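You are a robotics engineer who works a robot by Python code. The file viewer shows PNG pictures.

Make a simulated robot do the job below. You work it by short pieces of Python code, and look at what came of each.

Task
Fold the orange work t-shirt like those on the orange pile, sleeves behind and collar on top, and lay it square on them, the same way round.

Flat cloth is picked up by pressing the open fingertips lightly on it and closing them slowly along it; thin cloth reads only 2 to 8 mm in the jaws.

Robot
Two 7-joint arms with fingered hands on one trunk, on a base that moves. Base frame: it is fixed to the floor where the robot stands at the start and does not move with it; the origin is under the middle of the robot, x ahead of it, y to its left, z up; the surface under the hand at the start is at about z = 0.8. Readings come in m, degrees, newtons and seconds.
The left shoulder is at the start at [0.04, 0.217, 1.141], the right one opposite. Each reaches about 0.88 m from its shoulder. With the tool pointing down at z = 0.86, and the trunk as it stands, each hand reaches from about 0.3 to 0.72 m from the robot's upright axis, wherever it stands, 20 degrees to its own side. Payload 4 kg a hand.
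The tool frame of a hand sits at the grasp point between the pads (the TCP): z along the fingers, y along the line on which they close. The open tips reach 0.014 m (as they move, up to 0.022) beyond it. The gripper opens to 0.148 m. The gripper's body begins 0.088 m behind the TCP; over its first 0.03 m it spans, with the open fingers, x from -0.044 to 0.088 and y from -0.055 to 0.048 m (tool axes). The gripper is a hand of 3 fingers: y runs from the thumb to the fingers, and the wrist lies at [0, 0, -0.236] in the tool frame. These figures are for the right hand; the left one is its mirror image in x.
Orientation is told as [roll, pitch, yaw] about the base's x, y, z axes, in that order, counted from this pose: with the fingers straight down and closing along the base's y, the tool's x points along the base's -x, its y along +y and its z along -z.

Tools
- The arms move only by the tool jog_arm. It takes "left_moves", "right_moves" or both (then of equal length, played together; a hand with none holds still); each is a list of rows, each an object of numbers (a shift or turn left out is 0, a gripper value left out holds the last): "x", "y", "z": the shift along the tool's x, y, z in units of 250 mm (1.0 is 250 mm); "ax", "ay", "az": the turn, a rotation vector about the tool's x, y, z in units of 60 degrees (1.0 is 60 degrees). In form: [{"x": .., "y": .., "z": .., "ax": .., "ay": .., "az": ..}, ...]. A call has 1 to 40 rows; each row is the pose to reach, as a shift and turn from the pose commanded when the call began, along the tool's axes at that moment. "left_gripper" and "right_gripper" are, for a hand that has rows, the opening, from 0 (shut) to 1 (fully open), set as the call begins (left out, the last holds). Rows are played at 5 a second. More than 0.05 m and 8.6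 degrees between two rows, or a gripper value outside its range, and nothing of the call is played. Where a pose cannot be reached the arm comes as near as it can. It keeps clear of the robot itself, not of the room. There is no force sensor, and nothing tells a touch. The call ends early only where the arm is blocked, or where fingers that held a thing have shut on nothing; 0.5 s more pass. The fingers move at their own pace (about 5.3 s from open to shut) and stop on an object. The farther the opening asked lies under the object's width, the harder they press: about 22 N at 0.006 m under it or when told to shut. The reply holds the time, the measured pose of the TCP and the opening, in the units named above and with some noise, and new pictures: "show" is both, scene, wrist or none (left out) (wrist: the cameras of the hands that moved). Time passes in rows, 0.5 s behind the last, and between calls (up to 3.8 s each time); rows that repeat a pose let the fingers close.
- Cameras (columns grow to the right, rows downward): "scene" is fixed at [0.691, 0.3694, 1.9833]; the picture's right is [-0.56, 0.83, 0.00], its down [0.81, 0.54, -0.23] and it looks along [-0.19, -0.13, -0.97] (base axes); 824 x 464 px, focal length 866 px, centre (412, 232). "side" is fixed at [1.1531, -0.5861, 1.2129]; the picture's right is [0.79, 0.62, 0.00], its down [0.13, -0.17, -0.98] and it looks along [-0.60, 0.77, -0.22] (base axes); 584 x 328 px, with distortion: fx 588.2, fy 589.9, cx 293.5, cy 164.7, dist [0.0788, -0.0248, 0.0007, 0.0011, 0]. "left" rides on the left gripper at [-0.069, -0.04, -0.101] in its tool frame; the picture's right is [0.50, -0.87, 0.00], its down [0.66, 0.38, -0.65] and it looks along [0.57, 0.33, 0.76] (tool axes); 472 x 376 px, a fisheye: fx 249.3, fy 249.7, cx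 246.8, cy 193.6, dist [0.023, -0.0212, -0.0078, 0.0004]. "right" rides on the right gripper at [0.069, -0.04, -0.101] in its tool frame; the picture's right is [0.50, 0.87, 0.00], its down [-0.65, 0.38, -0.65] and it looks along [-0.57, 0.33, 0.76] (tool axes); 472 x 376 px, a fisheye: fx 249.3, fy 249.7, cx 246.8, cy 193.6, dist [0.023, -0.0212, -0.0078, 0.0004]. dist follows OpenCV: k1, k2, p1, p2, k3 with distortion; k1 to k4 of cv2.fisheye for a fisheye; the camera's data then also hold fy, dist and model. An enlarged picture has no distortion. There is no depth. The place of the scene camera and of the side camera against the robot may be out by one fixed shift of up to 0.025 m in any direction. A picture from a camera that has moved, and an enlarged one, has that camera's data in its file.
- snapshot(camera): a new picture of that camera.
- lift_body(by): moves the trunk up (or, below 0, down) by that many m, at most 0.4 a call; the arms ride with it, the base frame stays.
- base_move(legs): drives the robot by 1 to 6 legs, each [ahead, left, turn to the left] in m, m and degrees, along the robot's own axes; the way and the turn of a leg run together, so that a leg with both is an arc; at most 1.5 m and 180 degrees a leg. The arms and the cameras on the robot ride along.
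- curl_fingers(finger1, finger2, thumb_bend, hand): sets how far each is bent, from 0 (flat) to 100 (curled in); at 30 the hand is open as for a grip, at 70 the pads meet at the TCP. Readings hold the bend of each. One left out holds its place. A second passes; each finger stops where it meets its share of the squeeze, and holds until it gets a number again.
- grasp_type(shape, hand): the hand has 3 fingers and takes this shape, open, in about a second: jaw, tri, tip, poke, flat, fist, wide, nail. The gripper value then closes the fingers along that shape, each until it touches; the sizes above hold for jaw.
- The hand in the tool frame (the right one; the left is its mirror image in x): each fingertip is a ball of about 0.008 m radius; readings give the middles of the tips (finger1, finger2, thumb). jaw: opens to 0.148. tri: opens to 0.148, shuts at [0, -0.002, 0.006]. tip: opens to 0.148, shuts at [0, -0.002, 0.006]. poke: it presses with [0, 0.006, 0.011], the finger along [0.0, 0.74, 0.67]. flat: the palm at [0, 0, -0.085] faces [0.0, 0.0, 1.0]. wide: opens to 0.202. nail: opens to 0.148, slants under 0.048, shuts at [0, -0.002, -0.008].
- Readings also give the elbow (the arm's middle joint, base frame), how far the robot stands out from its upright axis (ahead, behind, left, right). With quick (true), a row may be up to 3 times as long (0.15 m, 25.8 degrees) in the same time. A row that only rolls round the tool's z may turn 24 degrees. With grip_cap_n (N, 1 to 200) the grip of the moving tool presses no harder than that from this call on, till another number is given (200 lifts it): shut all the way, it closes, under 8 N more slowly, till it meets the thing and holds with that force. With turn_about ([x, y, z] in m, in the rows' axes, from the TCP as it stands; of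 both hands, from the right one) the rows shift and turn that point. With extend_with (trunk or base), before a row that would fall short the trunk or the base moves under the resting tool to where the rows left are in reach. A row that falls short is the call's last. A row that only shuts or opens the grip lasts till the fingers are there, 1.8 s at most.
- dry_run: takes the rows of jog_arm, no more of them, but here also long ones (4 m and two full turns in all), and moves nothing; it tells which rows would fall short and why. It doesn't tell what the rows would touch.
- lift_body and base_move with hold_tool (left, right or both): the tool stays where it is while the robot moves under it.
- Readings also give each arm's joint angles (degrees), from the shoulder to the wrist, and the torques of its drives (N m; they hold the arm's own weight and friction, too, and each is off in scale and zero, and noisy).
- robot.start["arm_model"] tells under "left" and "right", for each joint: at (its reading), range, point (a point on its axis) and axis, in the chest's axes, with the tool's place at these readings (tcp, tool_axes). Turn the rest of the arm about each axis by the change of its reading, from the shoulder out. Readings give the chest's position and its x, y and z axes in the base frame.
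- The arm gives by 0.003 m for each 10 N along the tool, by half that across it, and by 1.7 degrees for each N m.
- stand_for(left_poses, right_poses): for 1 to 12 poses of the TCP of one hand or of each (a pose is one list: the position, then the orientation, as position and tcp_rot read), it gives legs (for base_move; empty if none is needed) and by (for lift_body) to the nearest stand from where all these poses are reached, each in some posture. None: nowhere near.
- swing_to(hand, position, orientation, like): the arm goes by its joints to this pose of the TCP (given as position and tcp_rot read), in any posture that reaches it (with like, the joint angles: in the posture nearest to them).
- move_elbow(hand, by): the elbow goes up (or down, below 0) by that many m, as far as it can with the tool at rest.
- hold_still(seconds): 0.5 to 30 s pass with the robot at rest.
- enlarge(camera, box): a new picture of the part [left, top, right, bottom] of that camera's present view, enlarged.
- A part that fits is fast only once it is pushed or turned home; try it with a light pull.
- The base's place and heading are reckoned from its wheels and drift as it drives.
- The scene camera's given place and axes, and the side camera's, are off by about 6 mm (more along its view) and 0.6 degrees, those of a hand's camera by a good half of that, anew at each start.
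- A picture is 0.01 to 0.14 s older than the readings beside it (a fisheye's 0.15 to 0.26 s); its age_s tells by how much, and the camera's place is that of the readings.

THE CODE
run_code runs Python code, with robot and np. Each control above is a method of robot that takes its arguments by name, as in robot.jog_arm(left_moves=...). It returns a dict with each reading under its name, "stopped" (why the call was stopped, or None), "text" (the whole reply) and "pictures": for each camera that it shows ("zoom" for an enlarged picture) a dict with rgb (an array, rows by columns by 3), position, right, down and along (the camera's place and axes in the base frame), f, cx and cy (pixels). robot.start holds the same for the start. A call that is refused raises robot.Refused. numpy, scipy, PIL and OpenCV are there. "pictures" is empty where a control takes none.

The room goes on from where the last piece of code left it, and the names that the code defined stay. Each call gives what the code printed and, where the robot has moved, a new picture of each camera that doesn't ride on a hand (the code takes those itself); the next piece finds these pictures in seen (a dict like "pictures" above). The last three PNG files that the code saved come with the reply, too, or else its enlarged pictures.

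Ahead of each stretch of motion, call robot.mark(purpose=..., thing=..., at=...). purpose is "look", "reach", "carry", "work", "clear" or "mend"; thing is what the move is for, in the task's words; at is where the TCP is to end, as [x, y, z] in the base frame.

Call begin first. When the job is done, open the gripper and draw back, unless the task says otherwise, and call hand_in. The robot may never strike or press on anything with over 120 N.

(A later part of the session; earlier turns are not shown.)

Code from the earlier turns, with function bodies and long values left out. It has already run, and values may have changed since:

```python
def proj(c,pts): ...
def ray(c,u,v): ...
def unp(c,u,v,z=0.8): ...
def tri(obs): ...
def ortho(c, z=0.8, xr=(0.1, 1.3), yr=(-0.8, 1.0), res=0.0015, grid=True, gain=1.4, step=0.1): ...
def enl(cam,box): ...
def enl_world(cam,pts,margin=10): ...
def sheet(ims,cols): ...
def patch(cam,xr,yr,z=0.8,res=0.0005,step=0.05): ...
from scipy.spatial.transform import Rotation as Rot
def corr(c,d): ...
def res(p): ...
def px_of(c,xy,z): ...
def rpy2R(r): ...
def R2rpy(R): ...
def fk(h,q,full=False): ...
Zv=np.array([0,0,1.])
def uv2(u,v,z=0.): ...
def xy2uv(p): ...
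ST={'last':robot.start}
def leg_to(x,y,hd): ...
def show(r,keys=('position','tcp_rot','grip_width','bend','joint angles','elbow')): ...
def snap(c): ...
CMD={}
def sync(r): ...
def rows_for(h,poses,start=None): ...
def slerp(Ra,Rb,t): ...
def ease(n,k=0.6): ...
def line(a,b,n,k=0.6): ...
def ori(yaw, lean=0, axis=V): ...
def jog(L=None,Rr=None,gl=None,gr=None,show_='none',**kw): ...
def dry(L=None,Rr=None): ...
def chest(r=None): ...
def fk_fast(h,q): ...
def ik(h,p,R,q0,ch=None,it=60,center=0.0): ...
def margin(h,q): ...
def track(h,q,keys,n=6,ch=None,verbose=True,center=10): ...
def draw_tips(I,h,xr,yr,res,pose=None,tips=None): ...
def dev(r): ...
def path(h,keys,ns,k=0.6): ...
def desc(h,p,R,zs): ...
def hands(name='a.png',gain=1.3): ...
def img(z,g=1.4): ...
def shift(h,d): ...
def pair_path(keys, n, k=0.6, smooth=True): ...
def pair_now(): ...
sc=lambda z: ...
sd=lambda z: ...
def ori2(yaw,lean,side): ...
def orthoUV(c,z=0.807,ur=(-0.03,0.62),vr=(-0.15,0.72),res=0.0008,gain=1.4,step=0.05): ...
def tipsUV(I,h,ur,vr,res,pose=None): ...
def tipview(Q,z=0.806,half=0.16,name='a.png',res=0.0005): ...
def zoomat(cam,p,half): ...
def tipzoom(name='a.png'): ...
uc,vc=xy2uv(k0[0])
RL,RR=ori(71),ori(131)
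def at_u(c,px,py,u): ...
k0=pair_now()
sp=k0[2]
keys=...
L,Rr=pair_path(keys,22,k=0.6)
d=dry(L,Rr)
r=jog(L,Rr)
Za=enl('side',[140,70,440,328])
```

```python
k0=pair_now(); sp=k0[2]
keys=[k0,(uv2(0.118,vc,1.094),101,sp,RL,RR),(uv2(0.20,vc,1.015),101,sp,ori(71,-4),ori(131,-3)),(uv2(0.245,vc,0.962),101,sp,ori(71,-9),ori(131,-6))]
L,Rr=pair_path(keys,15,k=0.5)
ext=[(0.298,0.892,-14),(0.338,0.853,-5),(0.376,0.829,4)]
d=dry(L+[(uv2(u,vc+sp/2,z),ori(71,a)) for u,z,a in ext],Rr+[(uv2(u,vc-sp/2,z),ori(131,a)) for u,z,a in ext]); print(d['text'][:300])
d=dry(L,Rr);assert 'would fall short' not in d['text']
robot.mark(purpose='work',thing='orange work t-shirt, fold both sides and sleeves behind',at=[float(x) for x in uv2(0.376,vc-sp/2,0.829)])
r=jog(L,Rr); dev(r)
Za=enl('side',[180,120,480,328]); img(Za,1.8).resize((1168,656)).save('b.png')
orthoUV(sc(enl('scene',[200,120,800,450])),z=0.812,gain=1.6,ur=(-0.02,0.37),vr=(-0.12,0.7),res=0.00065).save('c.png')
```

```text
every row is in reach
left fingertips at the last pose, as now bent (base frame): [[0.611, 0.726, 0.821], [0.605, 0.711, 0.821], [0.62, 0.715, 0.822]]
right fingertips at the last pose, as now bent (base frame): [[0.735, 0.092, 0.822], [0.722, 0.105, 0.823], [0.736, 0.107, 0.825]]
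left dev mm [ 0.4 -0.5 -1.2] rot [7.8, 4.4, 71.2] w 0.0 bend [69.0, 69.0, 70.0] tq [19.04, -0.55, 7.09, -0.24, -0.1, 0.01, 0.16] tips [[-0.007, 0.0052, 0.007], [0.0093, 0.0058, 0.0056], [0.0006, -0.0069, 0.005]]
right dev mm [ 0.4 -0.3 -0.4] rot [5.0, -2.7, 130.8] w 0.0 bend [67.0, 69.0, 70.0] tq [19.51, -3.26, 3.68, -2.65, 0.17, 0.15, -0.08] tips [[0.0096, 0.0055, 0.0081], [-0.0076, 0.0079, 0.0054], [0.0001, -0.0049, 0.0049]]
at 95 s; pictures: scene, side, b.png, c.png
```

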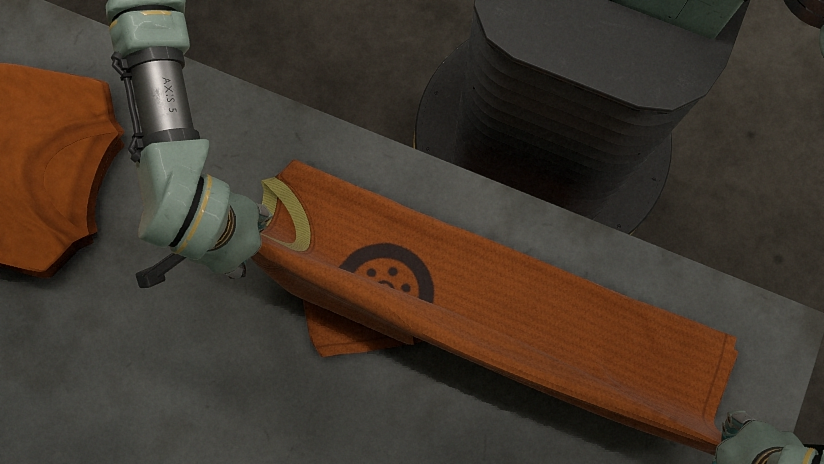

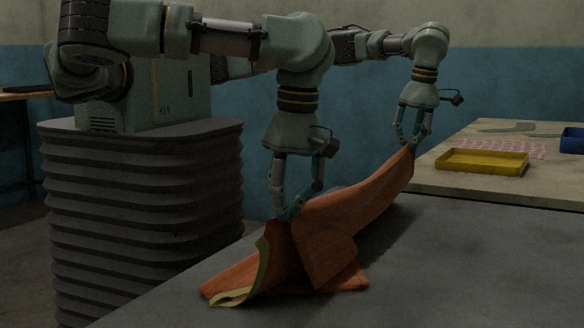

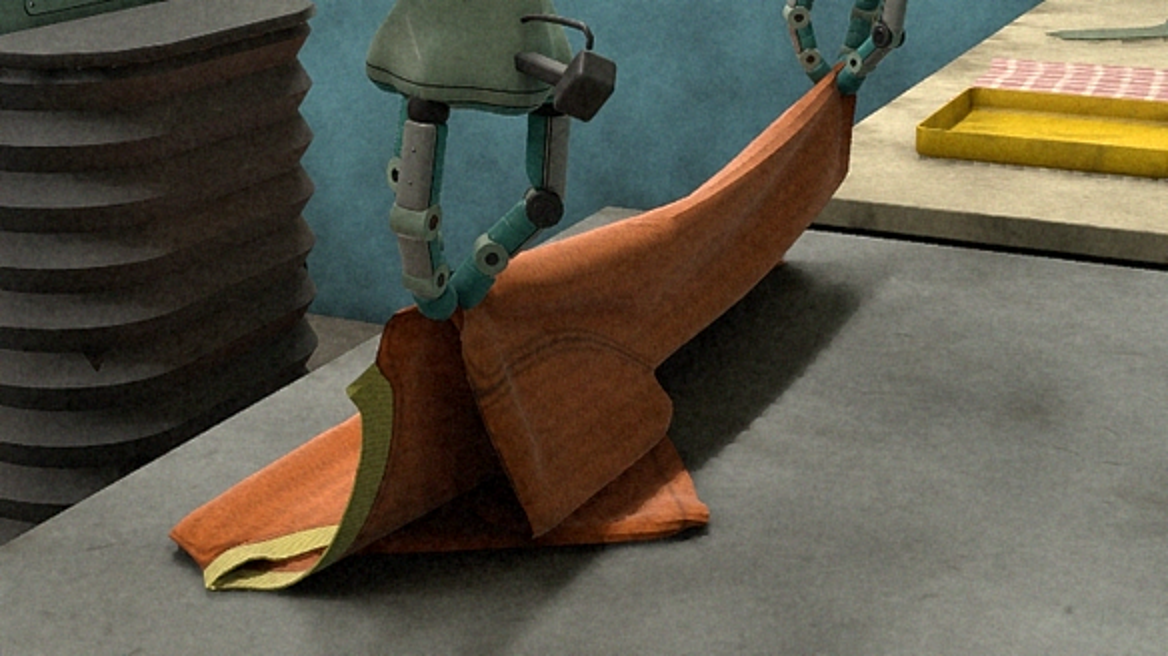

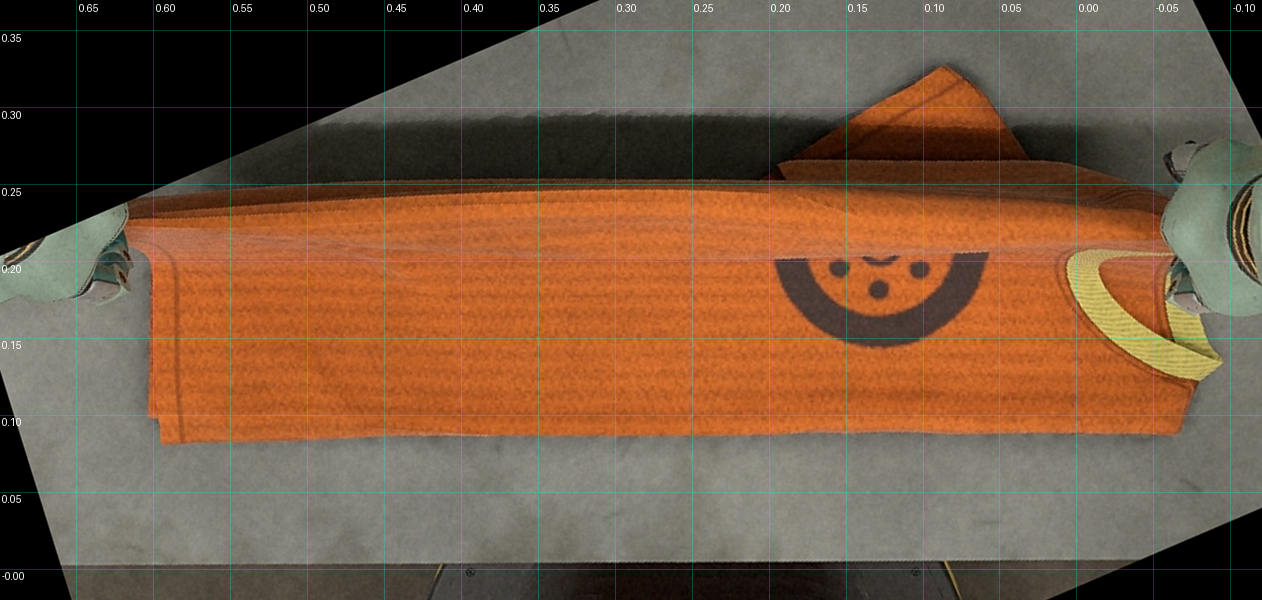

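```python
k0=pair_now(); sp=k0[2]
keys=[k0,(uv2(0.287,vc,0.938),101,sp,ori(71,-12),ori(131,-8)),(uv2(0.308,vc,0.893),101,sp,ori(71,-14),ori(131,-8)),(uv2(0.343,vc,0.853),101,sp,ori(71,-5),ori(131,-3)),(uv2(0.384,vc,0.829),101,sp,ori(71,5),ori(131,5))]
L,Rr=pair_path(keys,17,k=0.5)
d=dry(L,Rr);print(d['text'][:300]);assert 'would fall short' not in d['text']
r=jog(L,Rr); dev(r)
P21=hands('a.png')
Za=enl('side',[200,150,500,328]); img(Za,1.7).resize((1168,656)).save('b.png')
orthoUV(sc(snap('scene')),z=0.815,gain=1.6,ur=(0.0,0.47),vr=(-0.13,0.7),res=0.0007).save('c.png')
```

```text
every row is in reach
left fingertips at the last pose, as now bent (base frame): [[0.619, 0.727, 0.821], [0.613, 0.712, 0.821], [0.628, 0.717, 0.822]]
right fingertips at the last pose, as now bent (base frame): [[0.743, 0.094, 0.822], [0.73, 0.107, 0.823], [0.744, 0.109, 0.825]]
left dev mm [ 1.  -0.3 -1.2] rot [-4.3, -2.4, 71.1] w 0.0 bend [69.0, 69.0, 70.0] tq [22.39, 1.27, 3.96, 0.19, -0.2, -0.15, 0.12] tips [[-0.007, 0.0052, 0.007], [0.0093, 0.0058, 0.0056], [0.0006, -0.0069, 0.005]]
right dev mm [ 1.5 -0.8 -0.1] rot [-4.3, 2.7, 130.9] w 0.0 bend [67.0, 69.0, 70.0] tq [24.56, 1.79, 1.27, -2.1, -0.06, -0.2, 0.01] tips [[0.0096, 0.0055, 0.0081], [-0.0076, 0.0079, 0.0054], [0.0001, -0.0049, 0.0049]]
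at 100 s; pictures: scene, side, a.png, b.png, c.png
```

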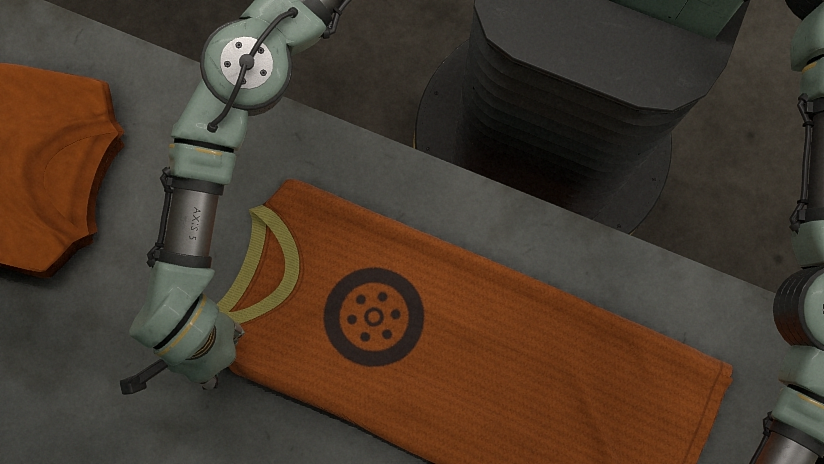

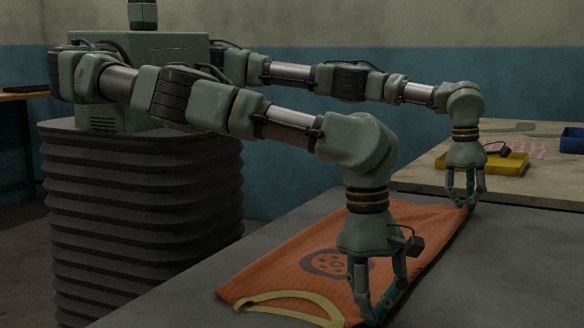

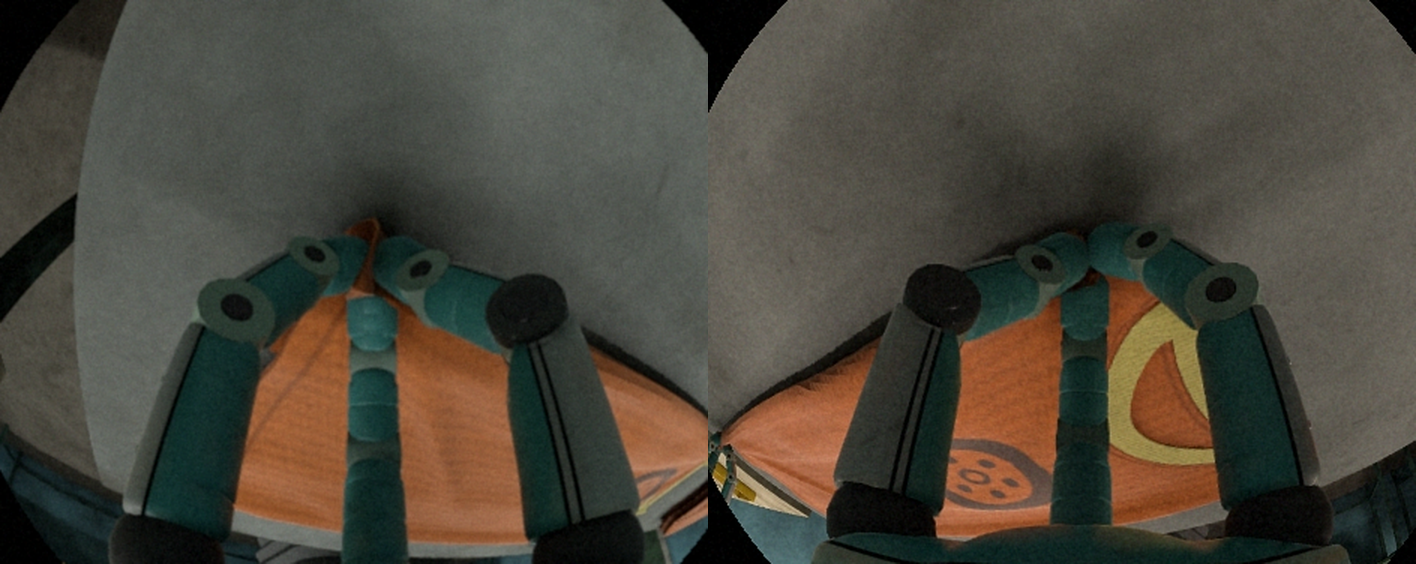

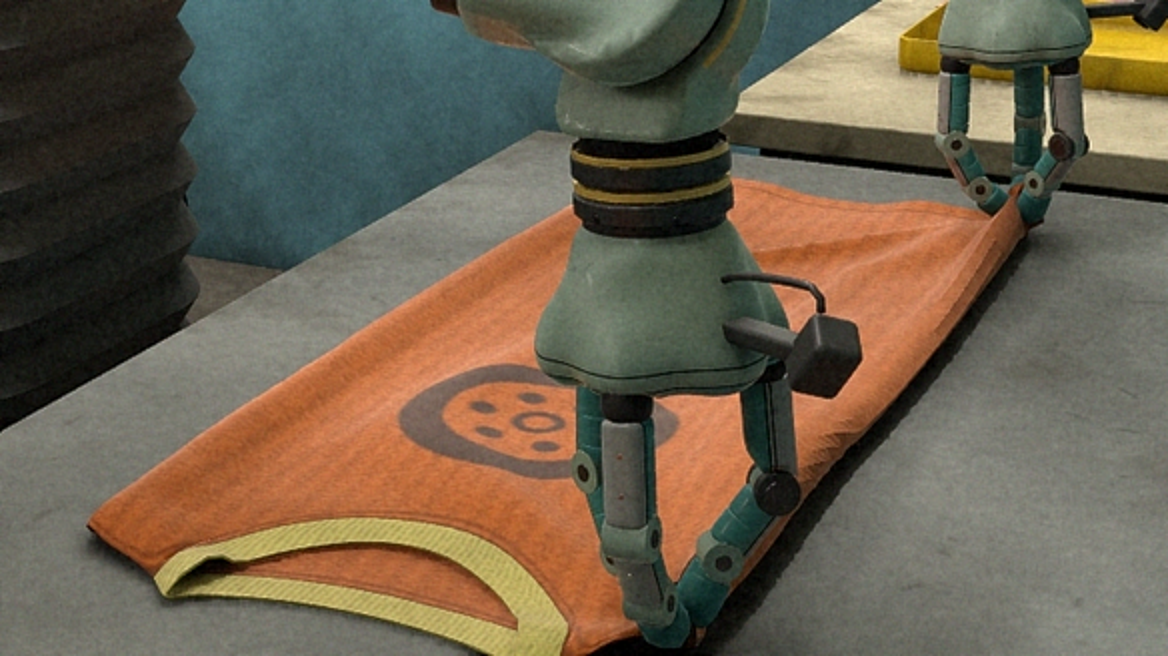

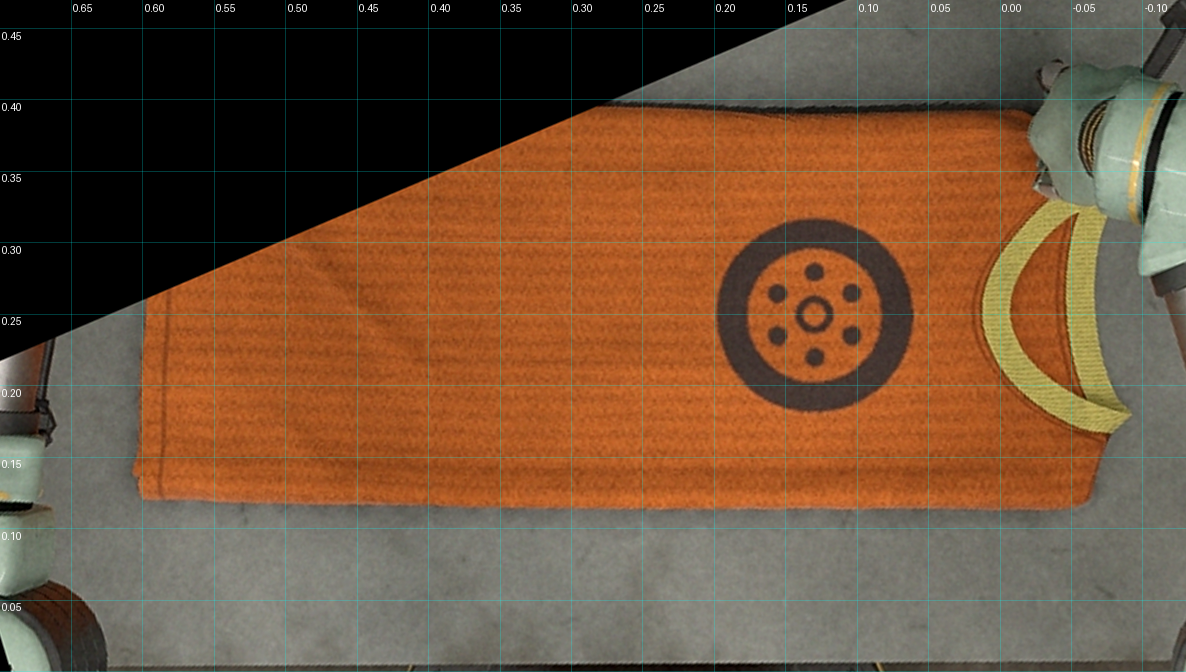

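```python
def chest_at(u,v,hd,dz=0):
    Rc=Rot.from_euler('z',hd,degrees=True).as_matrix(); return uv2(u,v,1.1415+dz),Rc
def segd(a,b,c,d):
    s=np.linspace(0,1,9)[:,None]; A=a+(b-a)*s;B=c+(d-c)*s
    return np.linalg.norm(A[:,None]-B[None],axis=2).min()
def armpts(h,q,ch):
    pp,RR_,pts,_=fk_fast(h,q); c,Rc=ch
    return [Rc@x+c for x in (pts[1],pts[3],pts[5],pp)]
def clear(qL,qR,ch):
    A=armpts('left',qL,ch);B=armpts('right',qR,ch)
    return min(segd(A[i],A[i+1],B[j],B[j+1]) for i in range(3) for j in range(3))
def Rz(a): return Rot.from_euler('z',a,degrees=True).as_matrix()
PB=np.array([0.770,-0.4935,0]); PA=np.array([np.cos(np.radians(-68.3)),np.sin(np.radians(-68.3)),0]); PN=np.array([-PA[1],PA[0],0])  # bottom-edge middle, axis collar->bottom, across (toward far)
print(PN, xy2uv(PB))
YL,YR=161,221; ROT=-169.3
def laypose(s,z,lean,span=0.244,side=0):
    c=PB+PA*s+z*Zv
    Rl=Rot.from_rotvec(np.radians(lean)*np.cross(Zv,PA)).as_matrix()   # lean>0: fingers point back to the collar end
    Rs=Rot.from_rotvec(-np.radians(side)*np.cross(Zv,PN)).as_matrix()  # side>0: fingers point away from the robot
    return (c+PN*span/2,Rs@Rl@ori(YL+ROT)),(c-PN*span/2,Rs@Rl@ori(YR+ROT))
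print(laypose(0,1,30)[0][1][:,2],laypose(0,1,0,side=20)[0][1][:,2])
qL0=ST['last']['left_joint angles'];qR0=ST['last']['right_joint angles']
print('grasp stands')
for hd in (31,36,41,46):
    ch=chest_at(-0.297,0.26,hd)
    qL,eL,_=ik('left',uv2(0.1195,0.275,0.816),ori(YL),[90,50,-97,100,-122,100,60],ch,center=10);qR,eR,_=ik('right',uv2(0.3875,0.275,0.816),ori(YR),[90,30,-100,50,-110,95,-80],ch,center=10)
    print(hd,qL.round(0),round(eL,3),qR.round(0),round(eR,3),'clear',round(clear(qL,qR,ch),3))
print('lay stands')
lay=[(-0.37,1.245,15),(-0.30,1.17,15),(-0.17,1.07,12),(-0.07,0.96,10),(-0.01,0.89,10)]
for hd in (-19,-24,-29,-34):
  for v0 in (-0.42,-0.46,-0.50):
    ch=chest_at(-0.297,v0,hd,0.15);qL=np.array([100,45,-97,90,-120,105,-60.]);qR=np.array([100,10,-90,60,-110,110,60.]);o=[]
    for s,z,le in lay:
        a,b=laypose(s,z,le);qL,eL,_=ik('left',*a,qL,ch,center=10);qR,eR,_=ik('right',*b,qR,ch,center=10)
        A=armpts('left',qL,ch);B=armpts('right',qR,ch)
        o.append(f"[{np.linalg.norm(A[2]-A[0])+eL:.3f} {np.linalg.norm(B[2]-B[0])+eR:.3f} c{clear(qL,qR,ch):.2f}]")
    print(hd,v0,*o)
```

```text
[0.92913257 0.36974676 0.        ] [ 0.29968869 -0.63135594]
[-0.18487338  0.46456629 -0.8660254 ] [ 0.31778206  0.12646084 -0.93969262]
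grasp stands
31 [  81.   -6.  -96.   89. -131.  103.  103.] 0.0 [  86.   19. -103.   46. -110.   92. -102.] 0.0 clear 0.176
36 [  81.  -11.  -96.   84. -131.  103.   99.] 0.0 [  86.   29. -103.   55. -111.   91.  -96.] 0.0 clear 0.194
41 [  80.  -17.  -97.   80. -130.  102.   96.] 0.0 [  87.   38. -103.   63. -112.   90.  -91.] 0.0 clear 0.207
46 [  80.  -22.  -97.   75. -129.  102.   92.] 0.0 [  87.   46. -103.   70. -113.   90.  -88.] 0.0 clear 0.215
lay stands
-19 -0.42 [0.552 0.667 c0.21] [0.556 0.560 c0.20] [0.603 0.538 c0.21] [0.663 0.556 c0.17] [0.712 0.586 c0.18]
-19 -0.46 [0.550 0.736 c0.23] [0.548 0.612 c0.21] [0.588 0.547 c0.21] [0.647 0.558 c0.15] [0.681 0.584 c0.18]
-19 -0.5 [0.550 0.801 c0.24] [0.544 0.685 c0.23] [0.576 0.558 c0.21] [0.630 0.562 c0.19] [0.674 0.584 c0.15]
-24 -0.42 [0.538 0.716 c0.24] [0.540 0.604 c0.22] [0.585 0.555 c0.22] [0.647 0.574 c0.16] [0.683 0.604 c0.19]
-24 -0.46 [0.536 0.777 c0.24] [0.533 0.671 c0.23] [0.570 0.562 c0.21] [0.629 0.575 c0.20] [0.675 0.601 c0.16]
-24 -0.5 [0.538 0.835 c0.26] [0.529 0.734 c0.24] [0.559 0.581 c0.22] [0.612 0.579 c0.20] [0.659 0.601 c0.17]
-29 -0.42 [0.525 0.757 c0.25] [0.524 0.663 c0.24] [0.567 0.570 c0.22] [0.629 0.591 c0.20] [0.677 0.621 c0.16]
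-29 -0.46 [0.524 0.811 c0.26] [0.519 0.721 c0.25] [0.554 0.591 c0.23] [0.611 0.591 c0.21] [0.660 0.618 c0.18]
-29 -0.5 [0.527 0.863 c0.27] [0.516 0.776 c0.26] [0.543 0.648 c0.24] [0.595 0.594 c0.21] [0.644 0.617 c0.17]
-34 -0.42 [0.513 0.793 c0.26] [0.511 0.714 c0.25] [0.551 0.610 c0.24] [0.612 0.607 c0.21] [0.662 0.647 c0.19]
-34 -0.46 [0.537 0.840 c0.26] [0.506 0.763 c0.26] [0.538 0.658 c0.25] [0.594 0.619 c0.22] [0.645 0.658 c0.19]
-34 -0.5 [0.586 0.887 c0.26] [0.504 0.811 c0.28] [0.528 0.707 c0.27] [0.579 0.661 c0.25] [0.628 0.683 c0.24]
at 100 s; pictures: none, as the robot has not moved
```

```python
k0=pair_now(); sp=k0[2]
robot.mark(purpose='clear',thing='orange work t-shirt, far fold',at=[float(x) for x in uv2(0.37,vc-sp/2-0.015,0.89)])
k1=(uv2(0.391,vc,0.836),101,sp+0.024,ori(71,7),ori(131,7))
L,Rr=pair_path([k0,k1],7,k=0.0)
L2,R2=pair_path([k1,(uv2(0.385,vc,0.865),101,sp+0.03,ori(71,7),ori(131,7)),(uv2(0.36,vc,0.905),101,sp+0.01,ori(75,4),ori(135,4))],5,k=0.3)
d=dry(L+L2,Rr+R2);print(d['text'][:200])
assert 'would fall short' not in d['text']
r=jog(L+L2,Rr+R2,gl=0.42,gr=0.42); dev(r)
P22=hands('a.png')
Za=enl('side',[200,150,500,328]); img(Za,1.7).resize((1168,656)).save('b.png')
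orthoUV(sc(snap('scene')),z=0.815,gain=1.6,ur=(0.0,0.47),vr=(-0.13,0.7),res=0.0007).save('c.png')
```

```text
every row is in reach
left fingertips at the last pose, as now bent (base frame): [[0.594, 0.727, 0.897], [0.589, 0.712, 0.897], [0.603, 0.718, 0.898]]
right fingertips at the last pose, as now bent (
left dev mm [ 0.3 -0.7 -0.7] rot [-3.4, -1.7, 74.8] w 0.0636 bend [53.0, 53.0, 53.0] tq [21.56, 0.82, 5.72, 0.01, -0.09, 0.02, 0.13] tips [[-0.0339, 0.0198, 0.0051], [0.0341, 0.0184, 0.0065], [0.0003, -0.0392, 0.0063]]
right dev mm [ 0.6 -0.5  0. ] rot [-3.3, 2.6, 134.9] w 0.0628 bend [53.0, 53.0, 53.0] tq [22.54, -1.63, 2.32, -2.46, 0.06, -0.01, -0.07] tips [[0.0341, 0.0199, 0.0058], [-0.0349, 0.0206, 0.0062], [0.0001, -0.0389, 0.0057]]
at 103 s; pictures: scene, side, a.png, b.png, c.png
```

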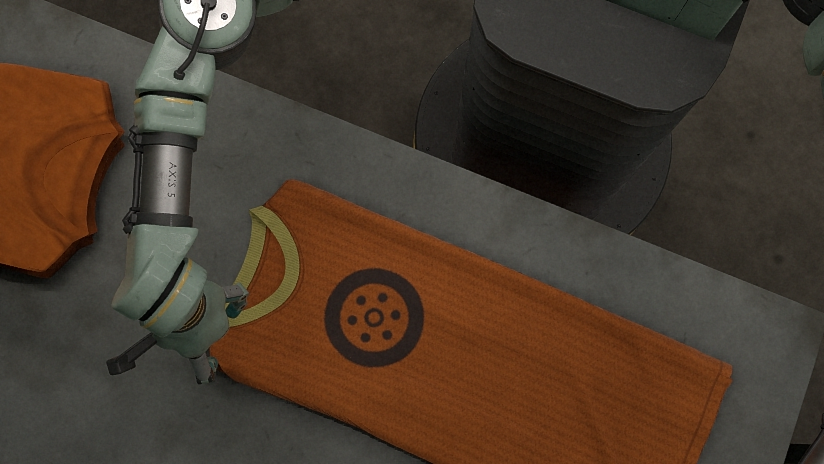

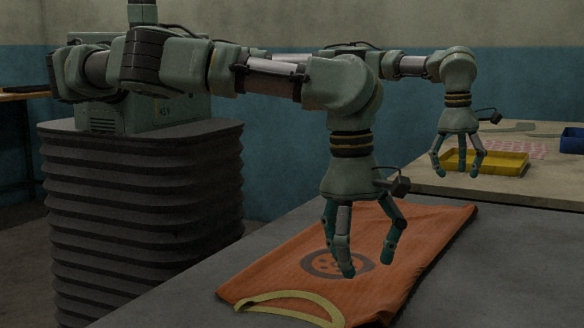

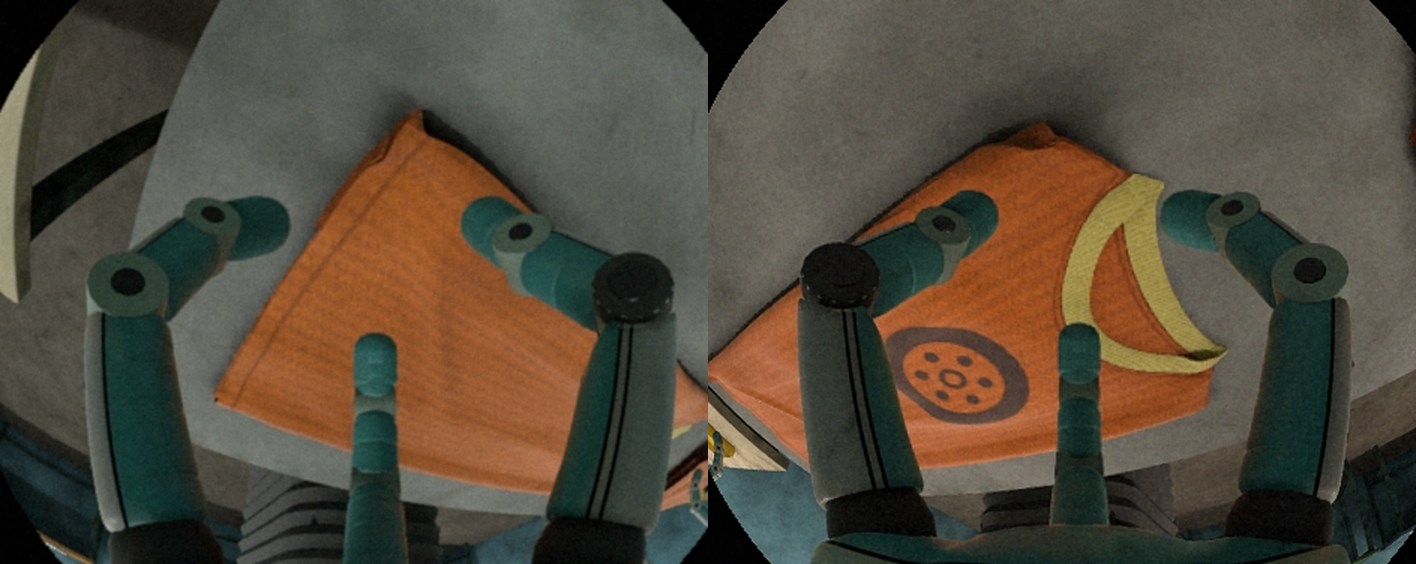

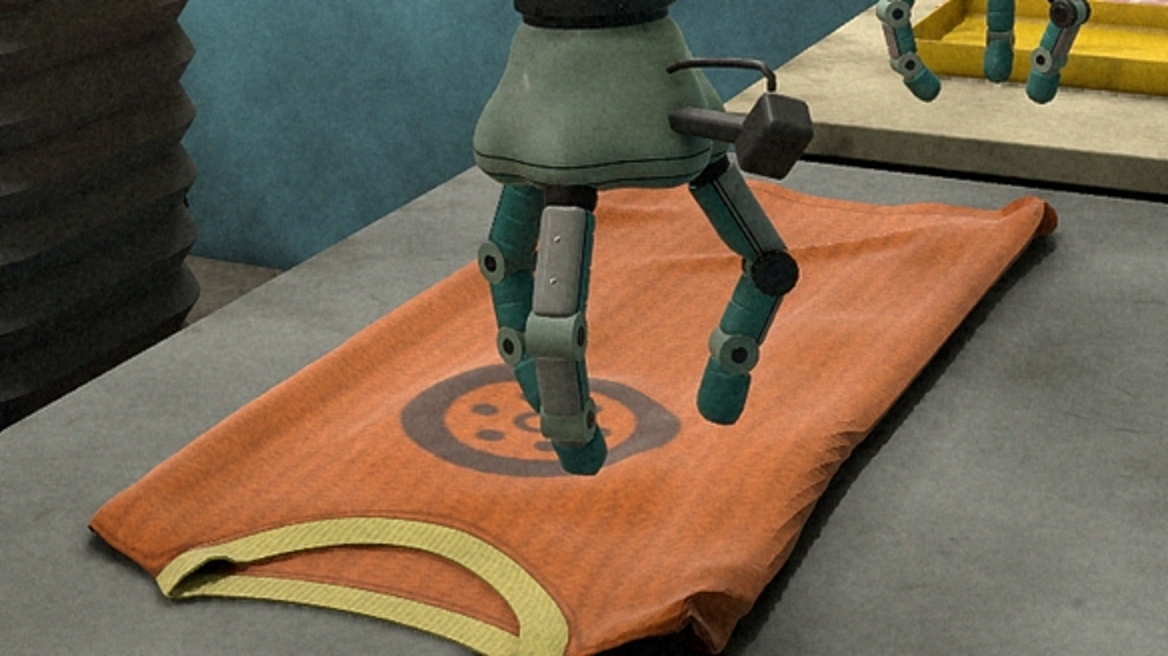

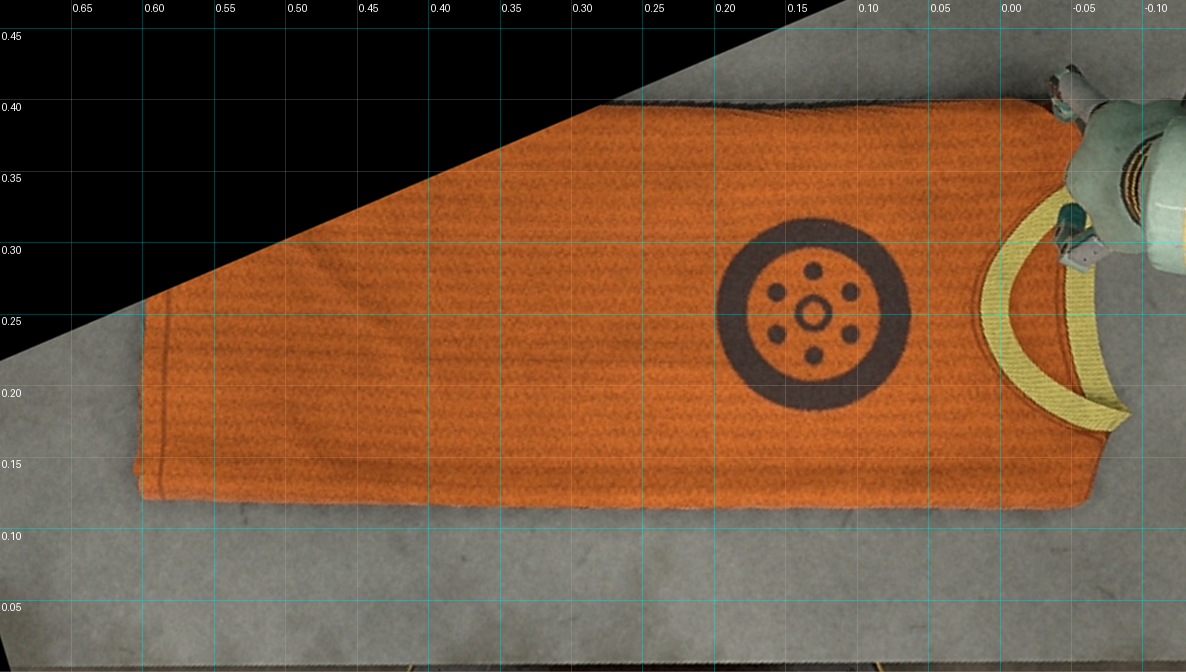

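```python
def evalstand(hd,v0,dz,lay,u0=-0.295,verbose=False):
    ch=chest_at(u0,v0,hd,dz);qL=np.array([100,45,-97,90,-120,105,-60.]);qR=np.array([100,10,-90,60,-110,110,60.]);sc_=9;o=[]
    for s,z,leL,leR,siL,siR in lay:
        a=laypose(s,z,leL,side=siL)[0];b=laypose(s,z,leR,side=siR)[1]
        qL,eL,_=ik('left',*a,qL,ch,center=10,it=30);qR,eR,_=ik('right',*b,qR,ch,center=10,it=30)
        A=armpts('left',qL,ch);B=armpts('right',qR,ch);cl=clear(qL,qR,ch)
        m=min(0.644-np.linalg.norm(A[2]-A[0])-eL*3,0.644-np.linalg.norm(B[2]-B[0])-eR*3,(qL[1]+23)*0.004-eL*3,(qR[1]+23)*0.004-eR*3,(cl-0.15))
        sc_=min(sc_,m)
        if verbose: print(s,z,qL.round(0),round(eL,3),qR.round(0),round(eR,3),'cl',round(cl,3),'m',round(m,3))
    return sc_
lay=[(-0.37,1.25,20,35,0,0),(-0.33,1.21,18,32,0,0),(-0.24,1.15,12,22,4,0),(-0.14,1.055,5,12,8,2),(-0.07,0.965,0,6,12,4),(0.0,0.885,-3,3,15,6)]
resu=[]
for hd in (-9,-14,-19,-24,-29):
    for v0 in (-0.38,-0.41,-0.44,-0.47,-0.50):
        for dz in (0.08,0.14):
            resu.append((evalstand(hd,v0,dz,lay),hd,v0,dz))
resu.sort(reverse=True); print([(round(a,3),b,c,d) for a,b,c,d in resu[:8]])
evalstand(*resu[0][1:],lay,verbose=True)
```

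```text
[(np.float64(0.003), -14, -0.44, 0.08), (np.float64(0.0), -19, -0.41, 0.08), (np.float64(-0.01), -9, -0.47, 0.08), (np.float64(-0.014), -24, -0.38, 0.14), (np.float64(-0.018), -19, -0.41, 0.14), (np.float64(-0.027), -14, -0.44, 0.14), (np.float64(-0.03), -24, -0.38, 0.08), (np.float64(-0.033), -19, -0.38, 0.08)]
-0.37 1.25 [ 134.   35. -134.   57. -125.  144. -135.] 0.0 [107. -22. -65.  62. -95. 102.  85.] 0.0 cl 0.153 m 0.003
-0.33 1.21 [ 127.   36. -126.   60. -124.  140. -125.] 0.0 [104. -16. -71.  69. -94.  99.  85.] 0.0 cl 0.183 m 0.027
-0.24 1.15 [ 115.   33. -112.   62. -123.  128. -105.] 0.0 [104.  -8. -80.  76. -96. 101.  80.] 0.0 cl 0.206 m 0.056
-0.14 1.055 [ 101.   26. -101.   60. -124.  112.  -88.] 0.0 [  99.    1.  -90.   85. -104.   97.   78.] 0.0 cl 0.206 m 0.055
-0.07 0.965 [  90.   19.  -97.   54. -126.   97.  -78.] 0.0 [  93.    7.  -98.   87. -112.   90.   77.] 0.0 cl 0.2 m 0.042
0.0 0.885 [  81.    3.  -94.   26. -125.   83.  -82.] 0.0 [  86.   12. -103.   84. -118.   82.   74.] 0.0 cl 0.18 m 0.003
at 103 s; pictures: none, as the robot has not moved
```

```python
sync(ST['last'])
bx,by,bh=ST['last']['robot x, y, heading']; B0=np.array([bx,by,0]); print(bx,by,bh)
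turn=20.0
def back(p,R): return (B0+Rz(-turn)@(p-B0),Rz(-turn)@R)
GL=(uv2(0.121,0.277,0.875),ori(YL)); GR=(uv2(0.392,0.277,0.875),ori(YR))
n=17
L=[(p+np.array([0,0,0.015*np.sin(np.pi*t)]),R) for (p,R),t in zip(line(CMD['left'],back(*GL),n,0.5),ease(n))]
Rr=line(CMD['right'],back(*GR),n,0.5)
d=dry(L,Rr);print(d['text'][:300]); assert 'would fall short' not in d['text']
robot.mark(purpose='reach',thing='orange work t-shirt, both edges at the middle of its length',at=[float(x) for x in uv2(0.392,0.277,0.816)])
r=jog(L,Rr); dev(r)
r=robot.base_move(legs=[[0,0,turn]]); ST['last']=r; show(r); sync(r)
for h in ('left','right'): print(h,xy2uv(CMD[h][0]))
P23={c:snap(c) for c in ('left','right')}
tipview(P23,z=0.812,half=0.17)
orthoUV(sc(snap('scene')),z=0.815,gain=1.6,ur=(0.0,0.47),vr=(-0.13,0.7),res=0.0007).save('c.png')
```

```text
0.016 0.2642 11.2
every row is in reach
left fingertips at the last pose, as now bent (base frame): [[0.394, 0.225, 0.869], [0.447, 0.183, 0.868], [0.457, 0.249, 0.868]]
right fingertips at the last pose, as now bent (base frame): [[0.737, 0.171, 0.87], [0.674, 0.147, 0.87], [0.684, 0.214, 0.87]]
left dev mm [ 1.5  0.3 -0.5] rot [0.0, -0.2, 141.1] w 0.0636 bend [53.0, 53.0, 53.0] tq [18.29, -1.11, 7.39, 1.4, 0.05, -0.02, 0.04] tips [[-0.0339, 0.0198, 0.0051], [0.0341, 0.0184, 0.0065], [0.0003, -0.0392, 0.0063]]
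right dev mm [-0.5 -0.   1. ] rot [-0.5, 0.0, -159.1] w 0.0628 bend [53.0, 53.0, 53.0] tq [24.42, 0.42, 2.41, -2.28, 0.07, -0.03, 0.08] tips [[0.0341, 0.0199, 0.0058], [-0.0349, 0.0206, 0.0062], [0.0001, -0.0389, 0.0057]]
stopped None clock 108.7 base [0.0144, 0.2623, 31.7] chest [0.0151, 0.267, 1.1417]
left position=[0.4216, 0.3703, 0.8747] tcp_rot=[0.1, -0.1, 161.6] grip_width=0.0636 bend=[53.0, 53.0, 53.0] joint angles=[78.8, -5.8, -82.5, 90.6, -143.4, 122.3, 92.4] elbow=[0.268, 0.601, 1.075]
right position=[0.6856, 0.4236, 0.8757] tcp_rot=[0.0, -0.1, -138.6] grip_width=0.0628 bend=[53.0, 53.0, 53.0] joint angles=[95.0, 19.5, -112.5, 47.7, -100.2, 93.3, -102.1] elbow=[0.511, 0.207, 1.161]
left [0.12251059 0.28305147]
right [0.39183029 0.28499863]
at 109 s; pictures: scene, side, a.png, c.png
```

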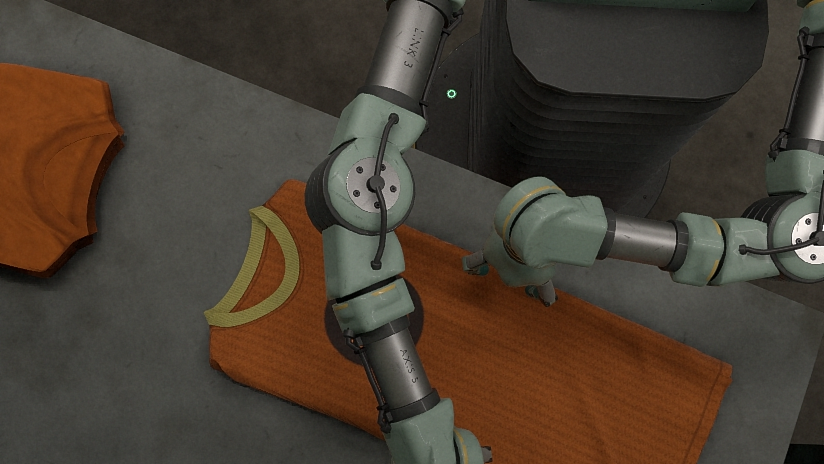

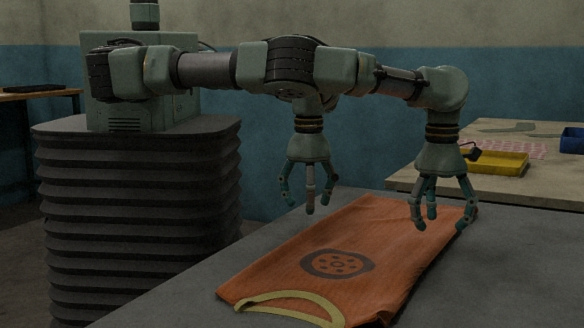

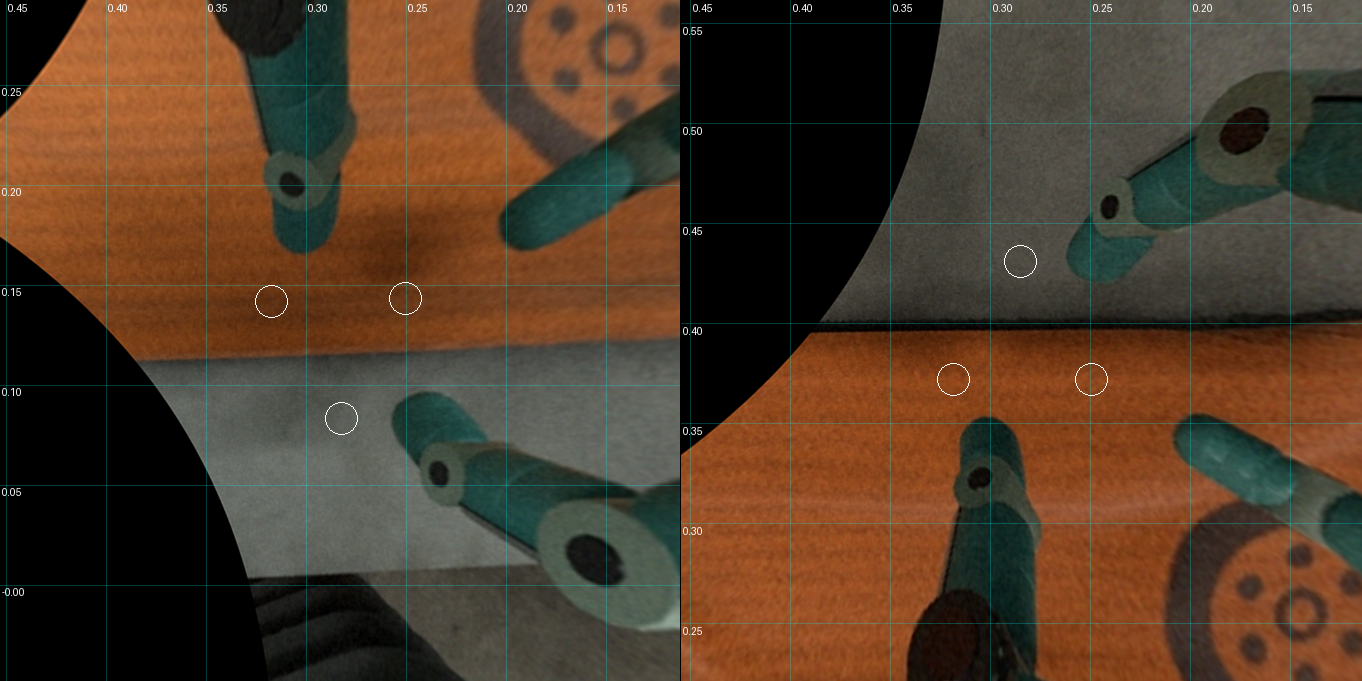

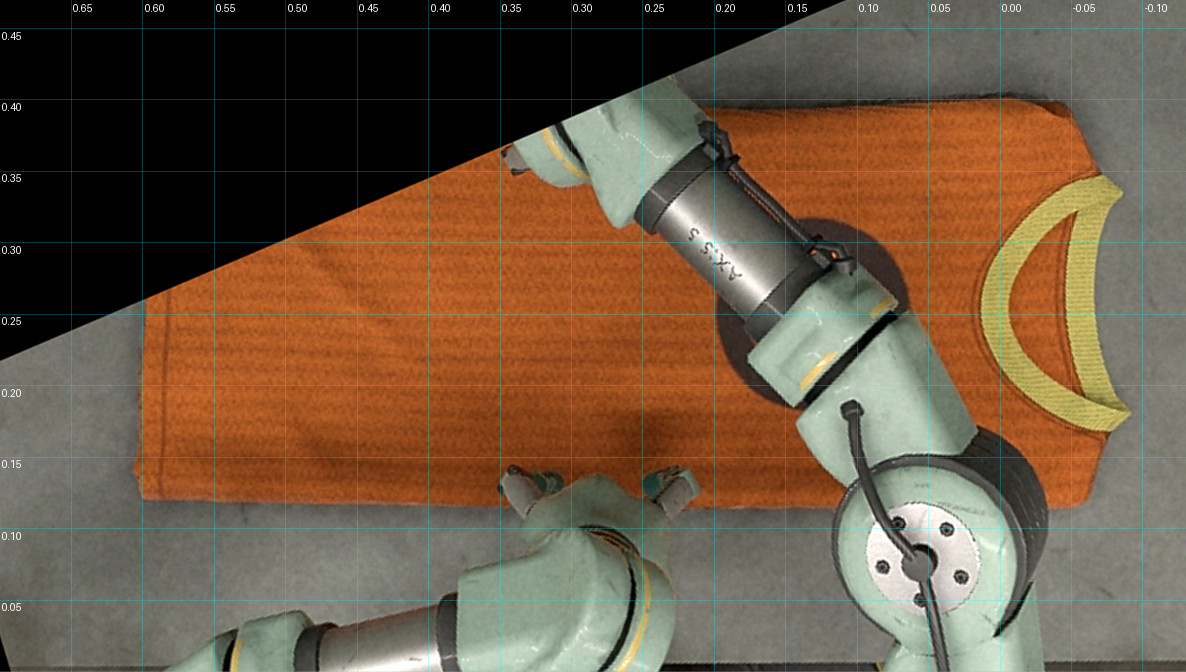

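```python
pl,e=tri([(P23['left'],*proj(P23['left'],uv2(0.268,0.1445,0.812))),(P23['right'],*proj(P23['right'],uv2(0.2545,0.145,0.812)))]); print(xy2uv(pl),pl[2],e)
vl=xy2uv(pl)[1]; vf=vl+0.145; print(vf)
zs=[0.866,0.852,0.838,0.828,0.821,0.8175,0.8155]
r=jog(desc('left',uv2(0.1215,vf-0.0035),ori(YL+1.5),zs),desc('right',uv2(0.391,vf+0.0035),ori(YR+1.5),zs)); dev(r)
P24=hands('a.png')
sheet([img(zoomat('side',CMD[h][0],50),1.7) for h in ('left','right')],2).save('b.png')
```

```text
[0.26090397 0.15245879] 0.8180810452764308 [np.float64(0.00015095469293499388), np.float64(0.00015095469293492826)]
0.29745879259165964
left dev mm [ 0.3 -0.6  2.4] rot [-0.1, 0.1, 162.5] w 0.0636 bend [53.0, 54.0, 53.0] tq [14.77, -1.24, 5.41, 1.07, -0.06, 0.05, 0.11] tips [[-0.0339, 0.0198, 0.0051], [0.0329, 0.0193, 0.006], [0.0003, -0.0392, 0.0063]]
right dev mm [ 0.1 -0.2  2.9] rot [-0.2, -0.2, -137.7] w 0.0624 bend [53.0, 54.0, 53.0] tq [20.22, -0.29, 0.81, -2.15, 0.16, -0.1, 0.06] tips [[0.0341, 0.0199, 0.0058], [-0.0328, 0.0198, 0.0057], [0.0001, -0.0389, 0.0057]]
at 111 s; pictures: scene, side, a.png, b.png
```

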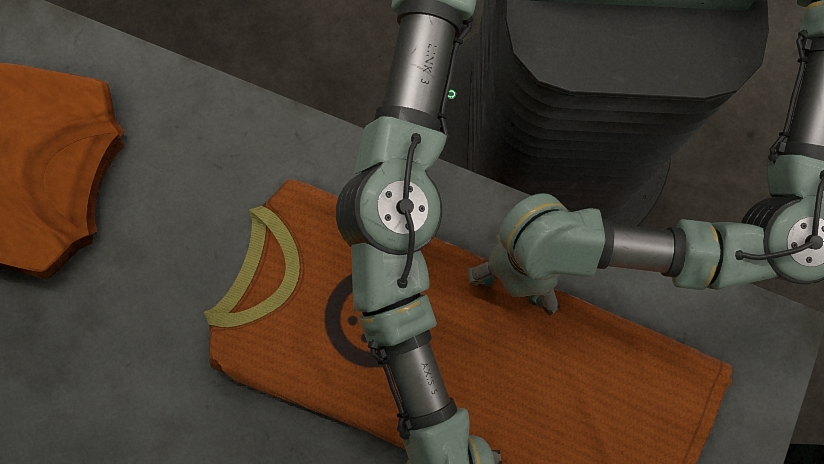

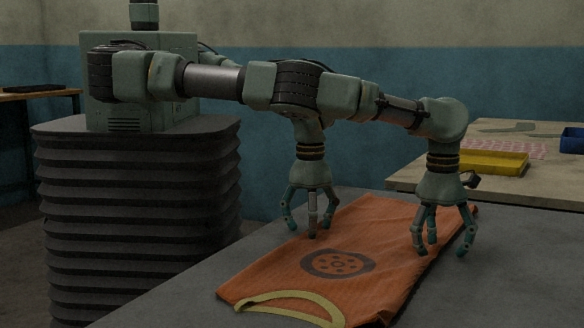

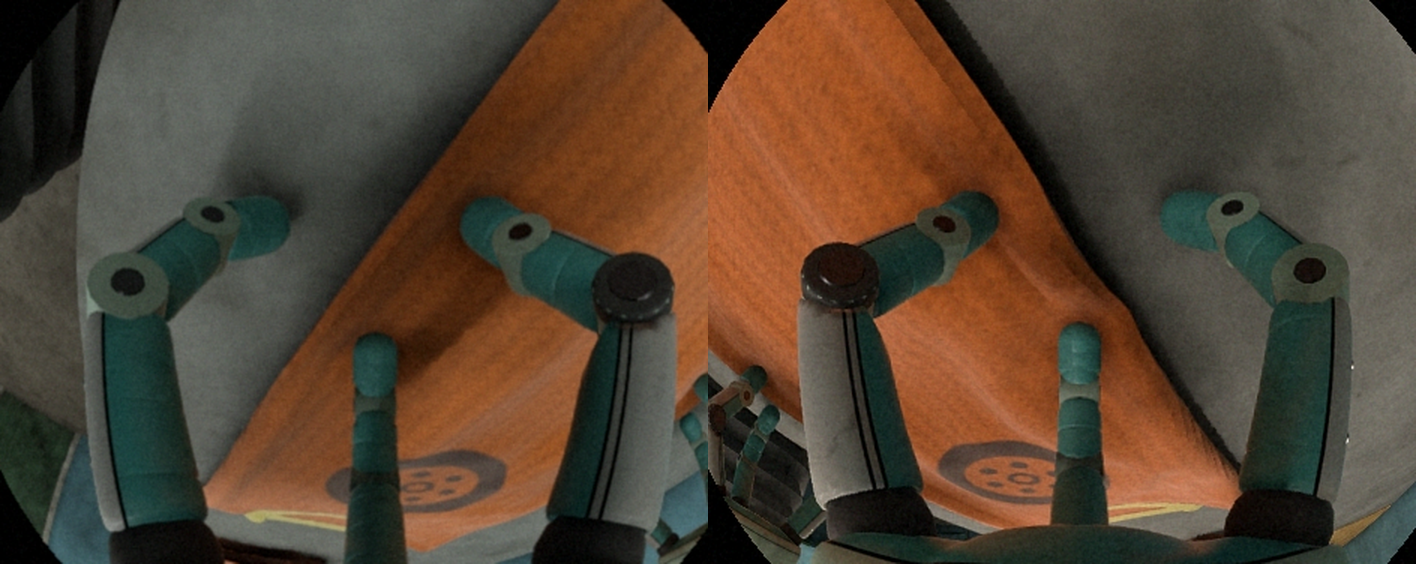

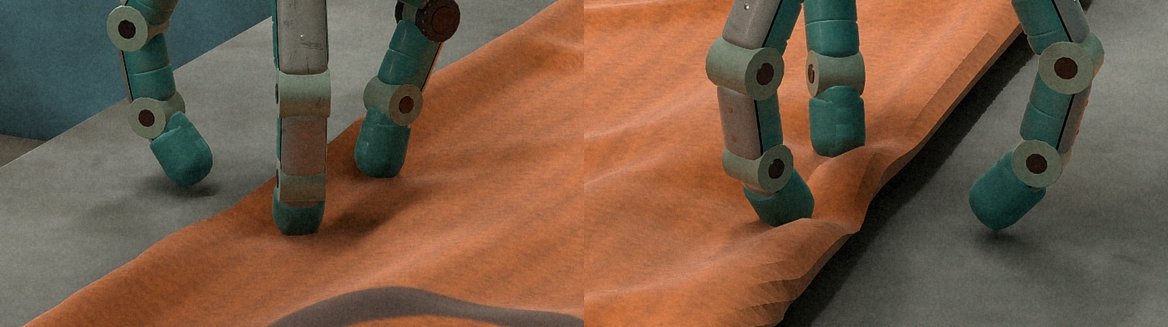

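```python
dd=CMD['right'][0]-CMD['left'][0]; dd/=np.linalg.norm(dd)
L=line(CMD['left'],shift('left',0.014*dd),10,0); Rr=line(CMD['right'],shift('right',-0.014*dd),10,0)
L+=[L[-1]]*3; Rr+=[Rr[-1]]*3
r=jog(L,Rr,gl=0.0,gr=0.0); dev(r)
P25=hands('a.png'); tipzoom('c.png')
sheet([img(zoomat('side',CMD[h][0],50),1.7) for h in ('left','right')],2).save('b.png')
```

```text
left dev mm [ 0.1 -1.1  2.7] rot [0.1, 0.0, 162.4] w 0.0051 bend [70.0, 67.0, 68.0] tq [15.96, -0.91, 5.03, 0.65, -0.06, 0.18, 0.07] tips [[-0.0058, 0.0043, 0.007], [0.012, 0.0061, 0.0043], [0.0, -0.0105, 0.0054]]
right dev mm [ 0.4 -0.1  2.6] rot [-0.2, -0.1, -137.7] w 0.0059 bend [71.0, 68.0, 67.0] tq [19.99, 0.88, 1.35, -1.44, 0.08, -0.16, 0.0] tips [[0.004, 0.0017, 0.0067], [-0.011, 0.007, 0.0046], [-0.0002, -0.0132, 0.0055]]
at 117 s; pictures: scene, side, a.png, c.png, b.png
```

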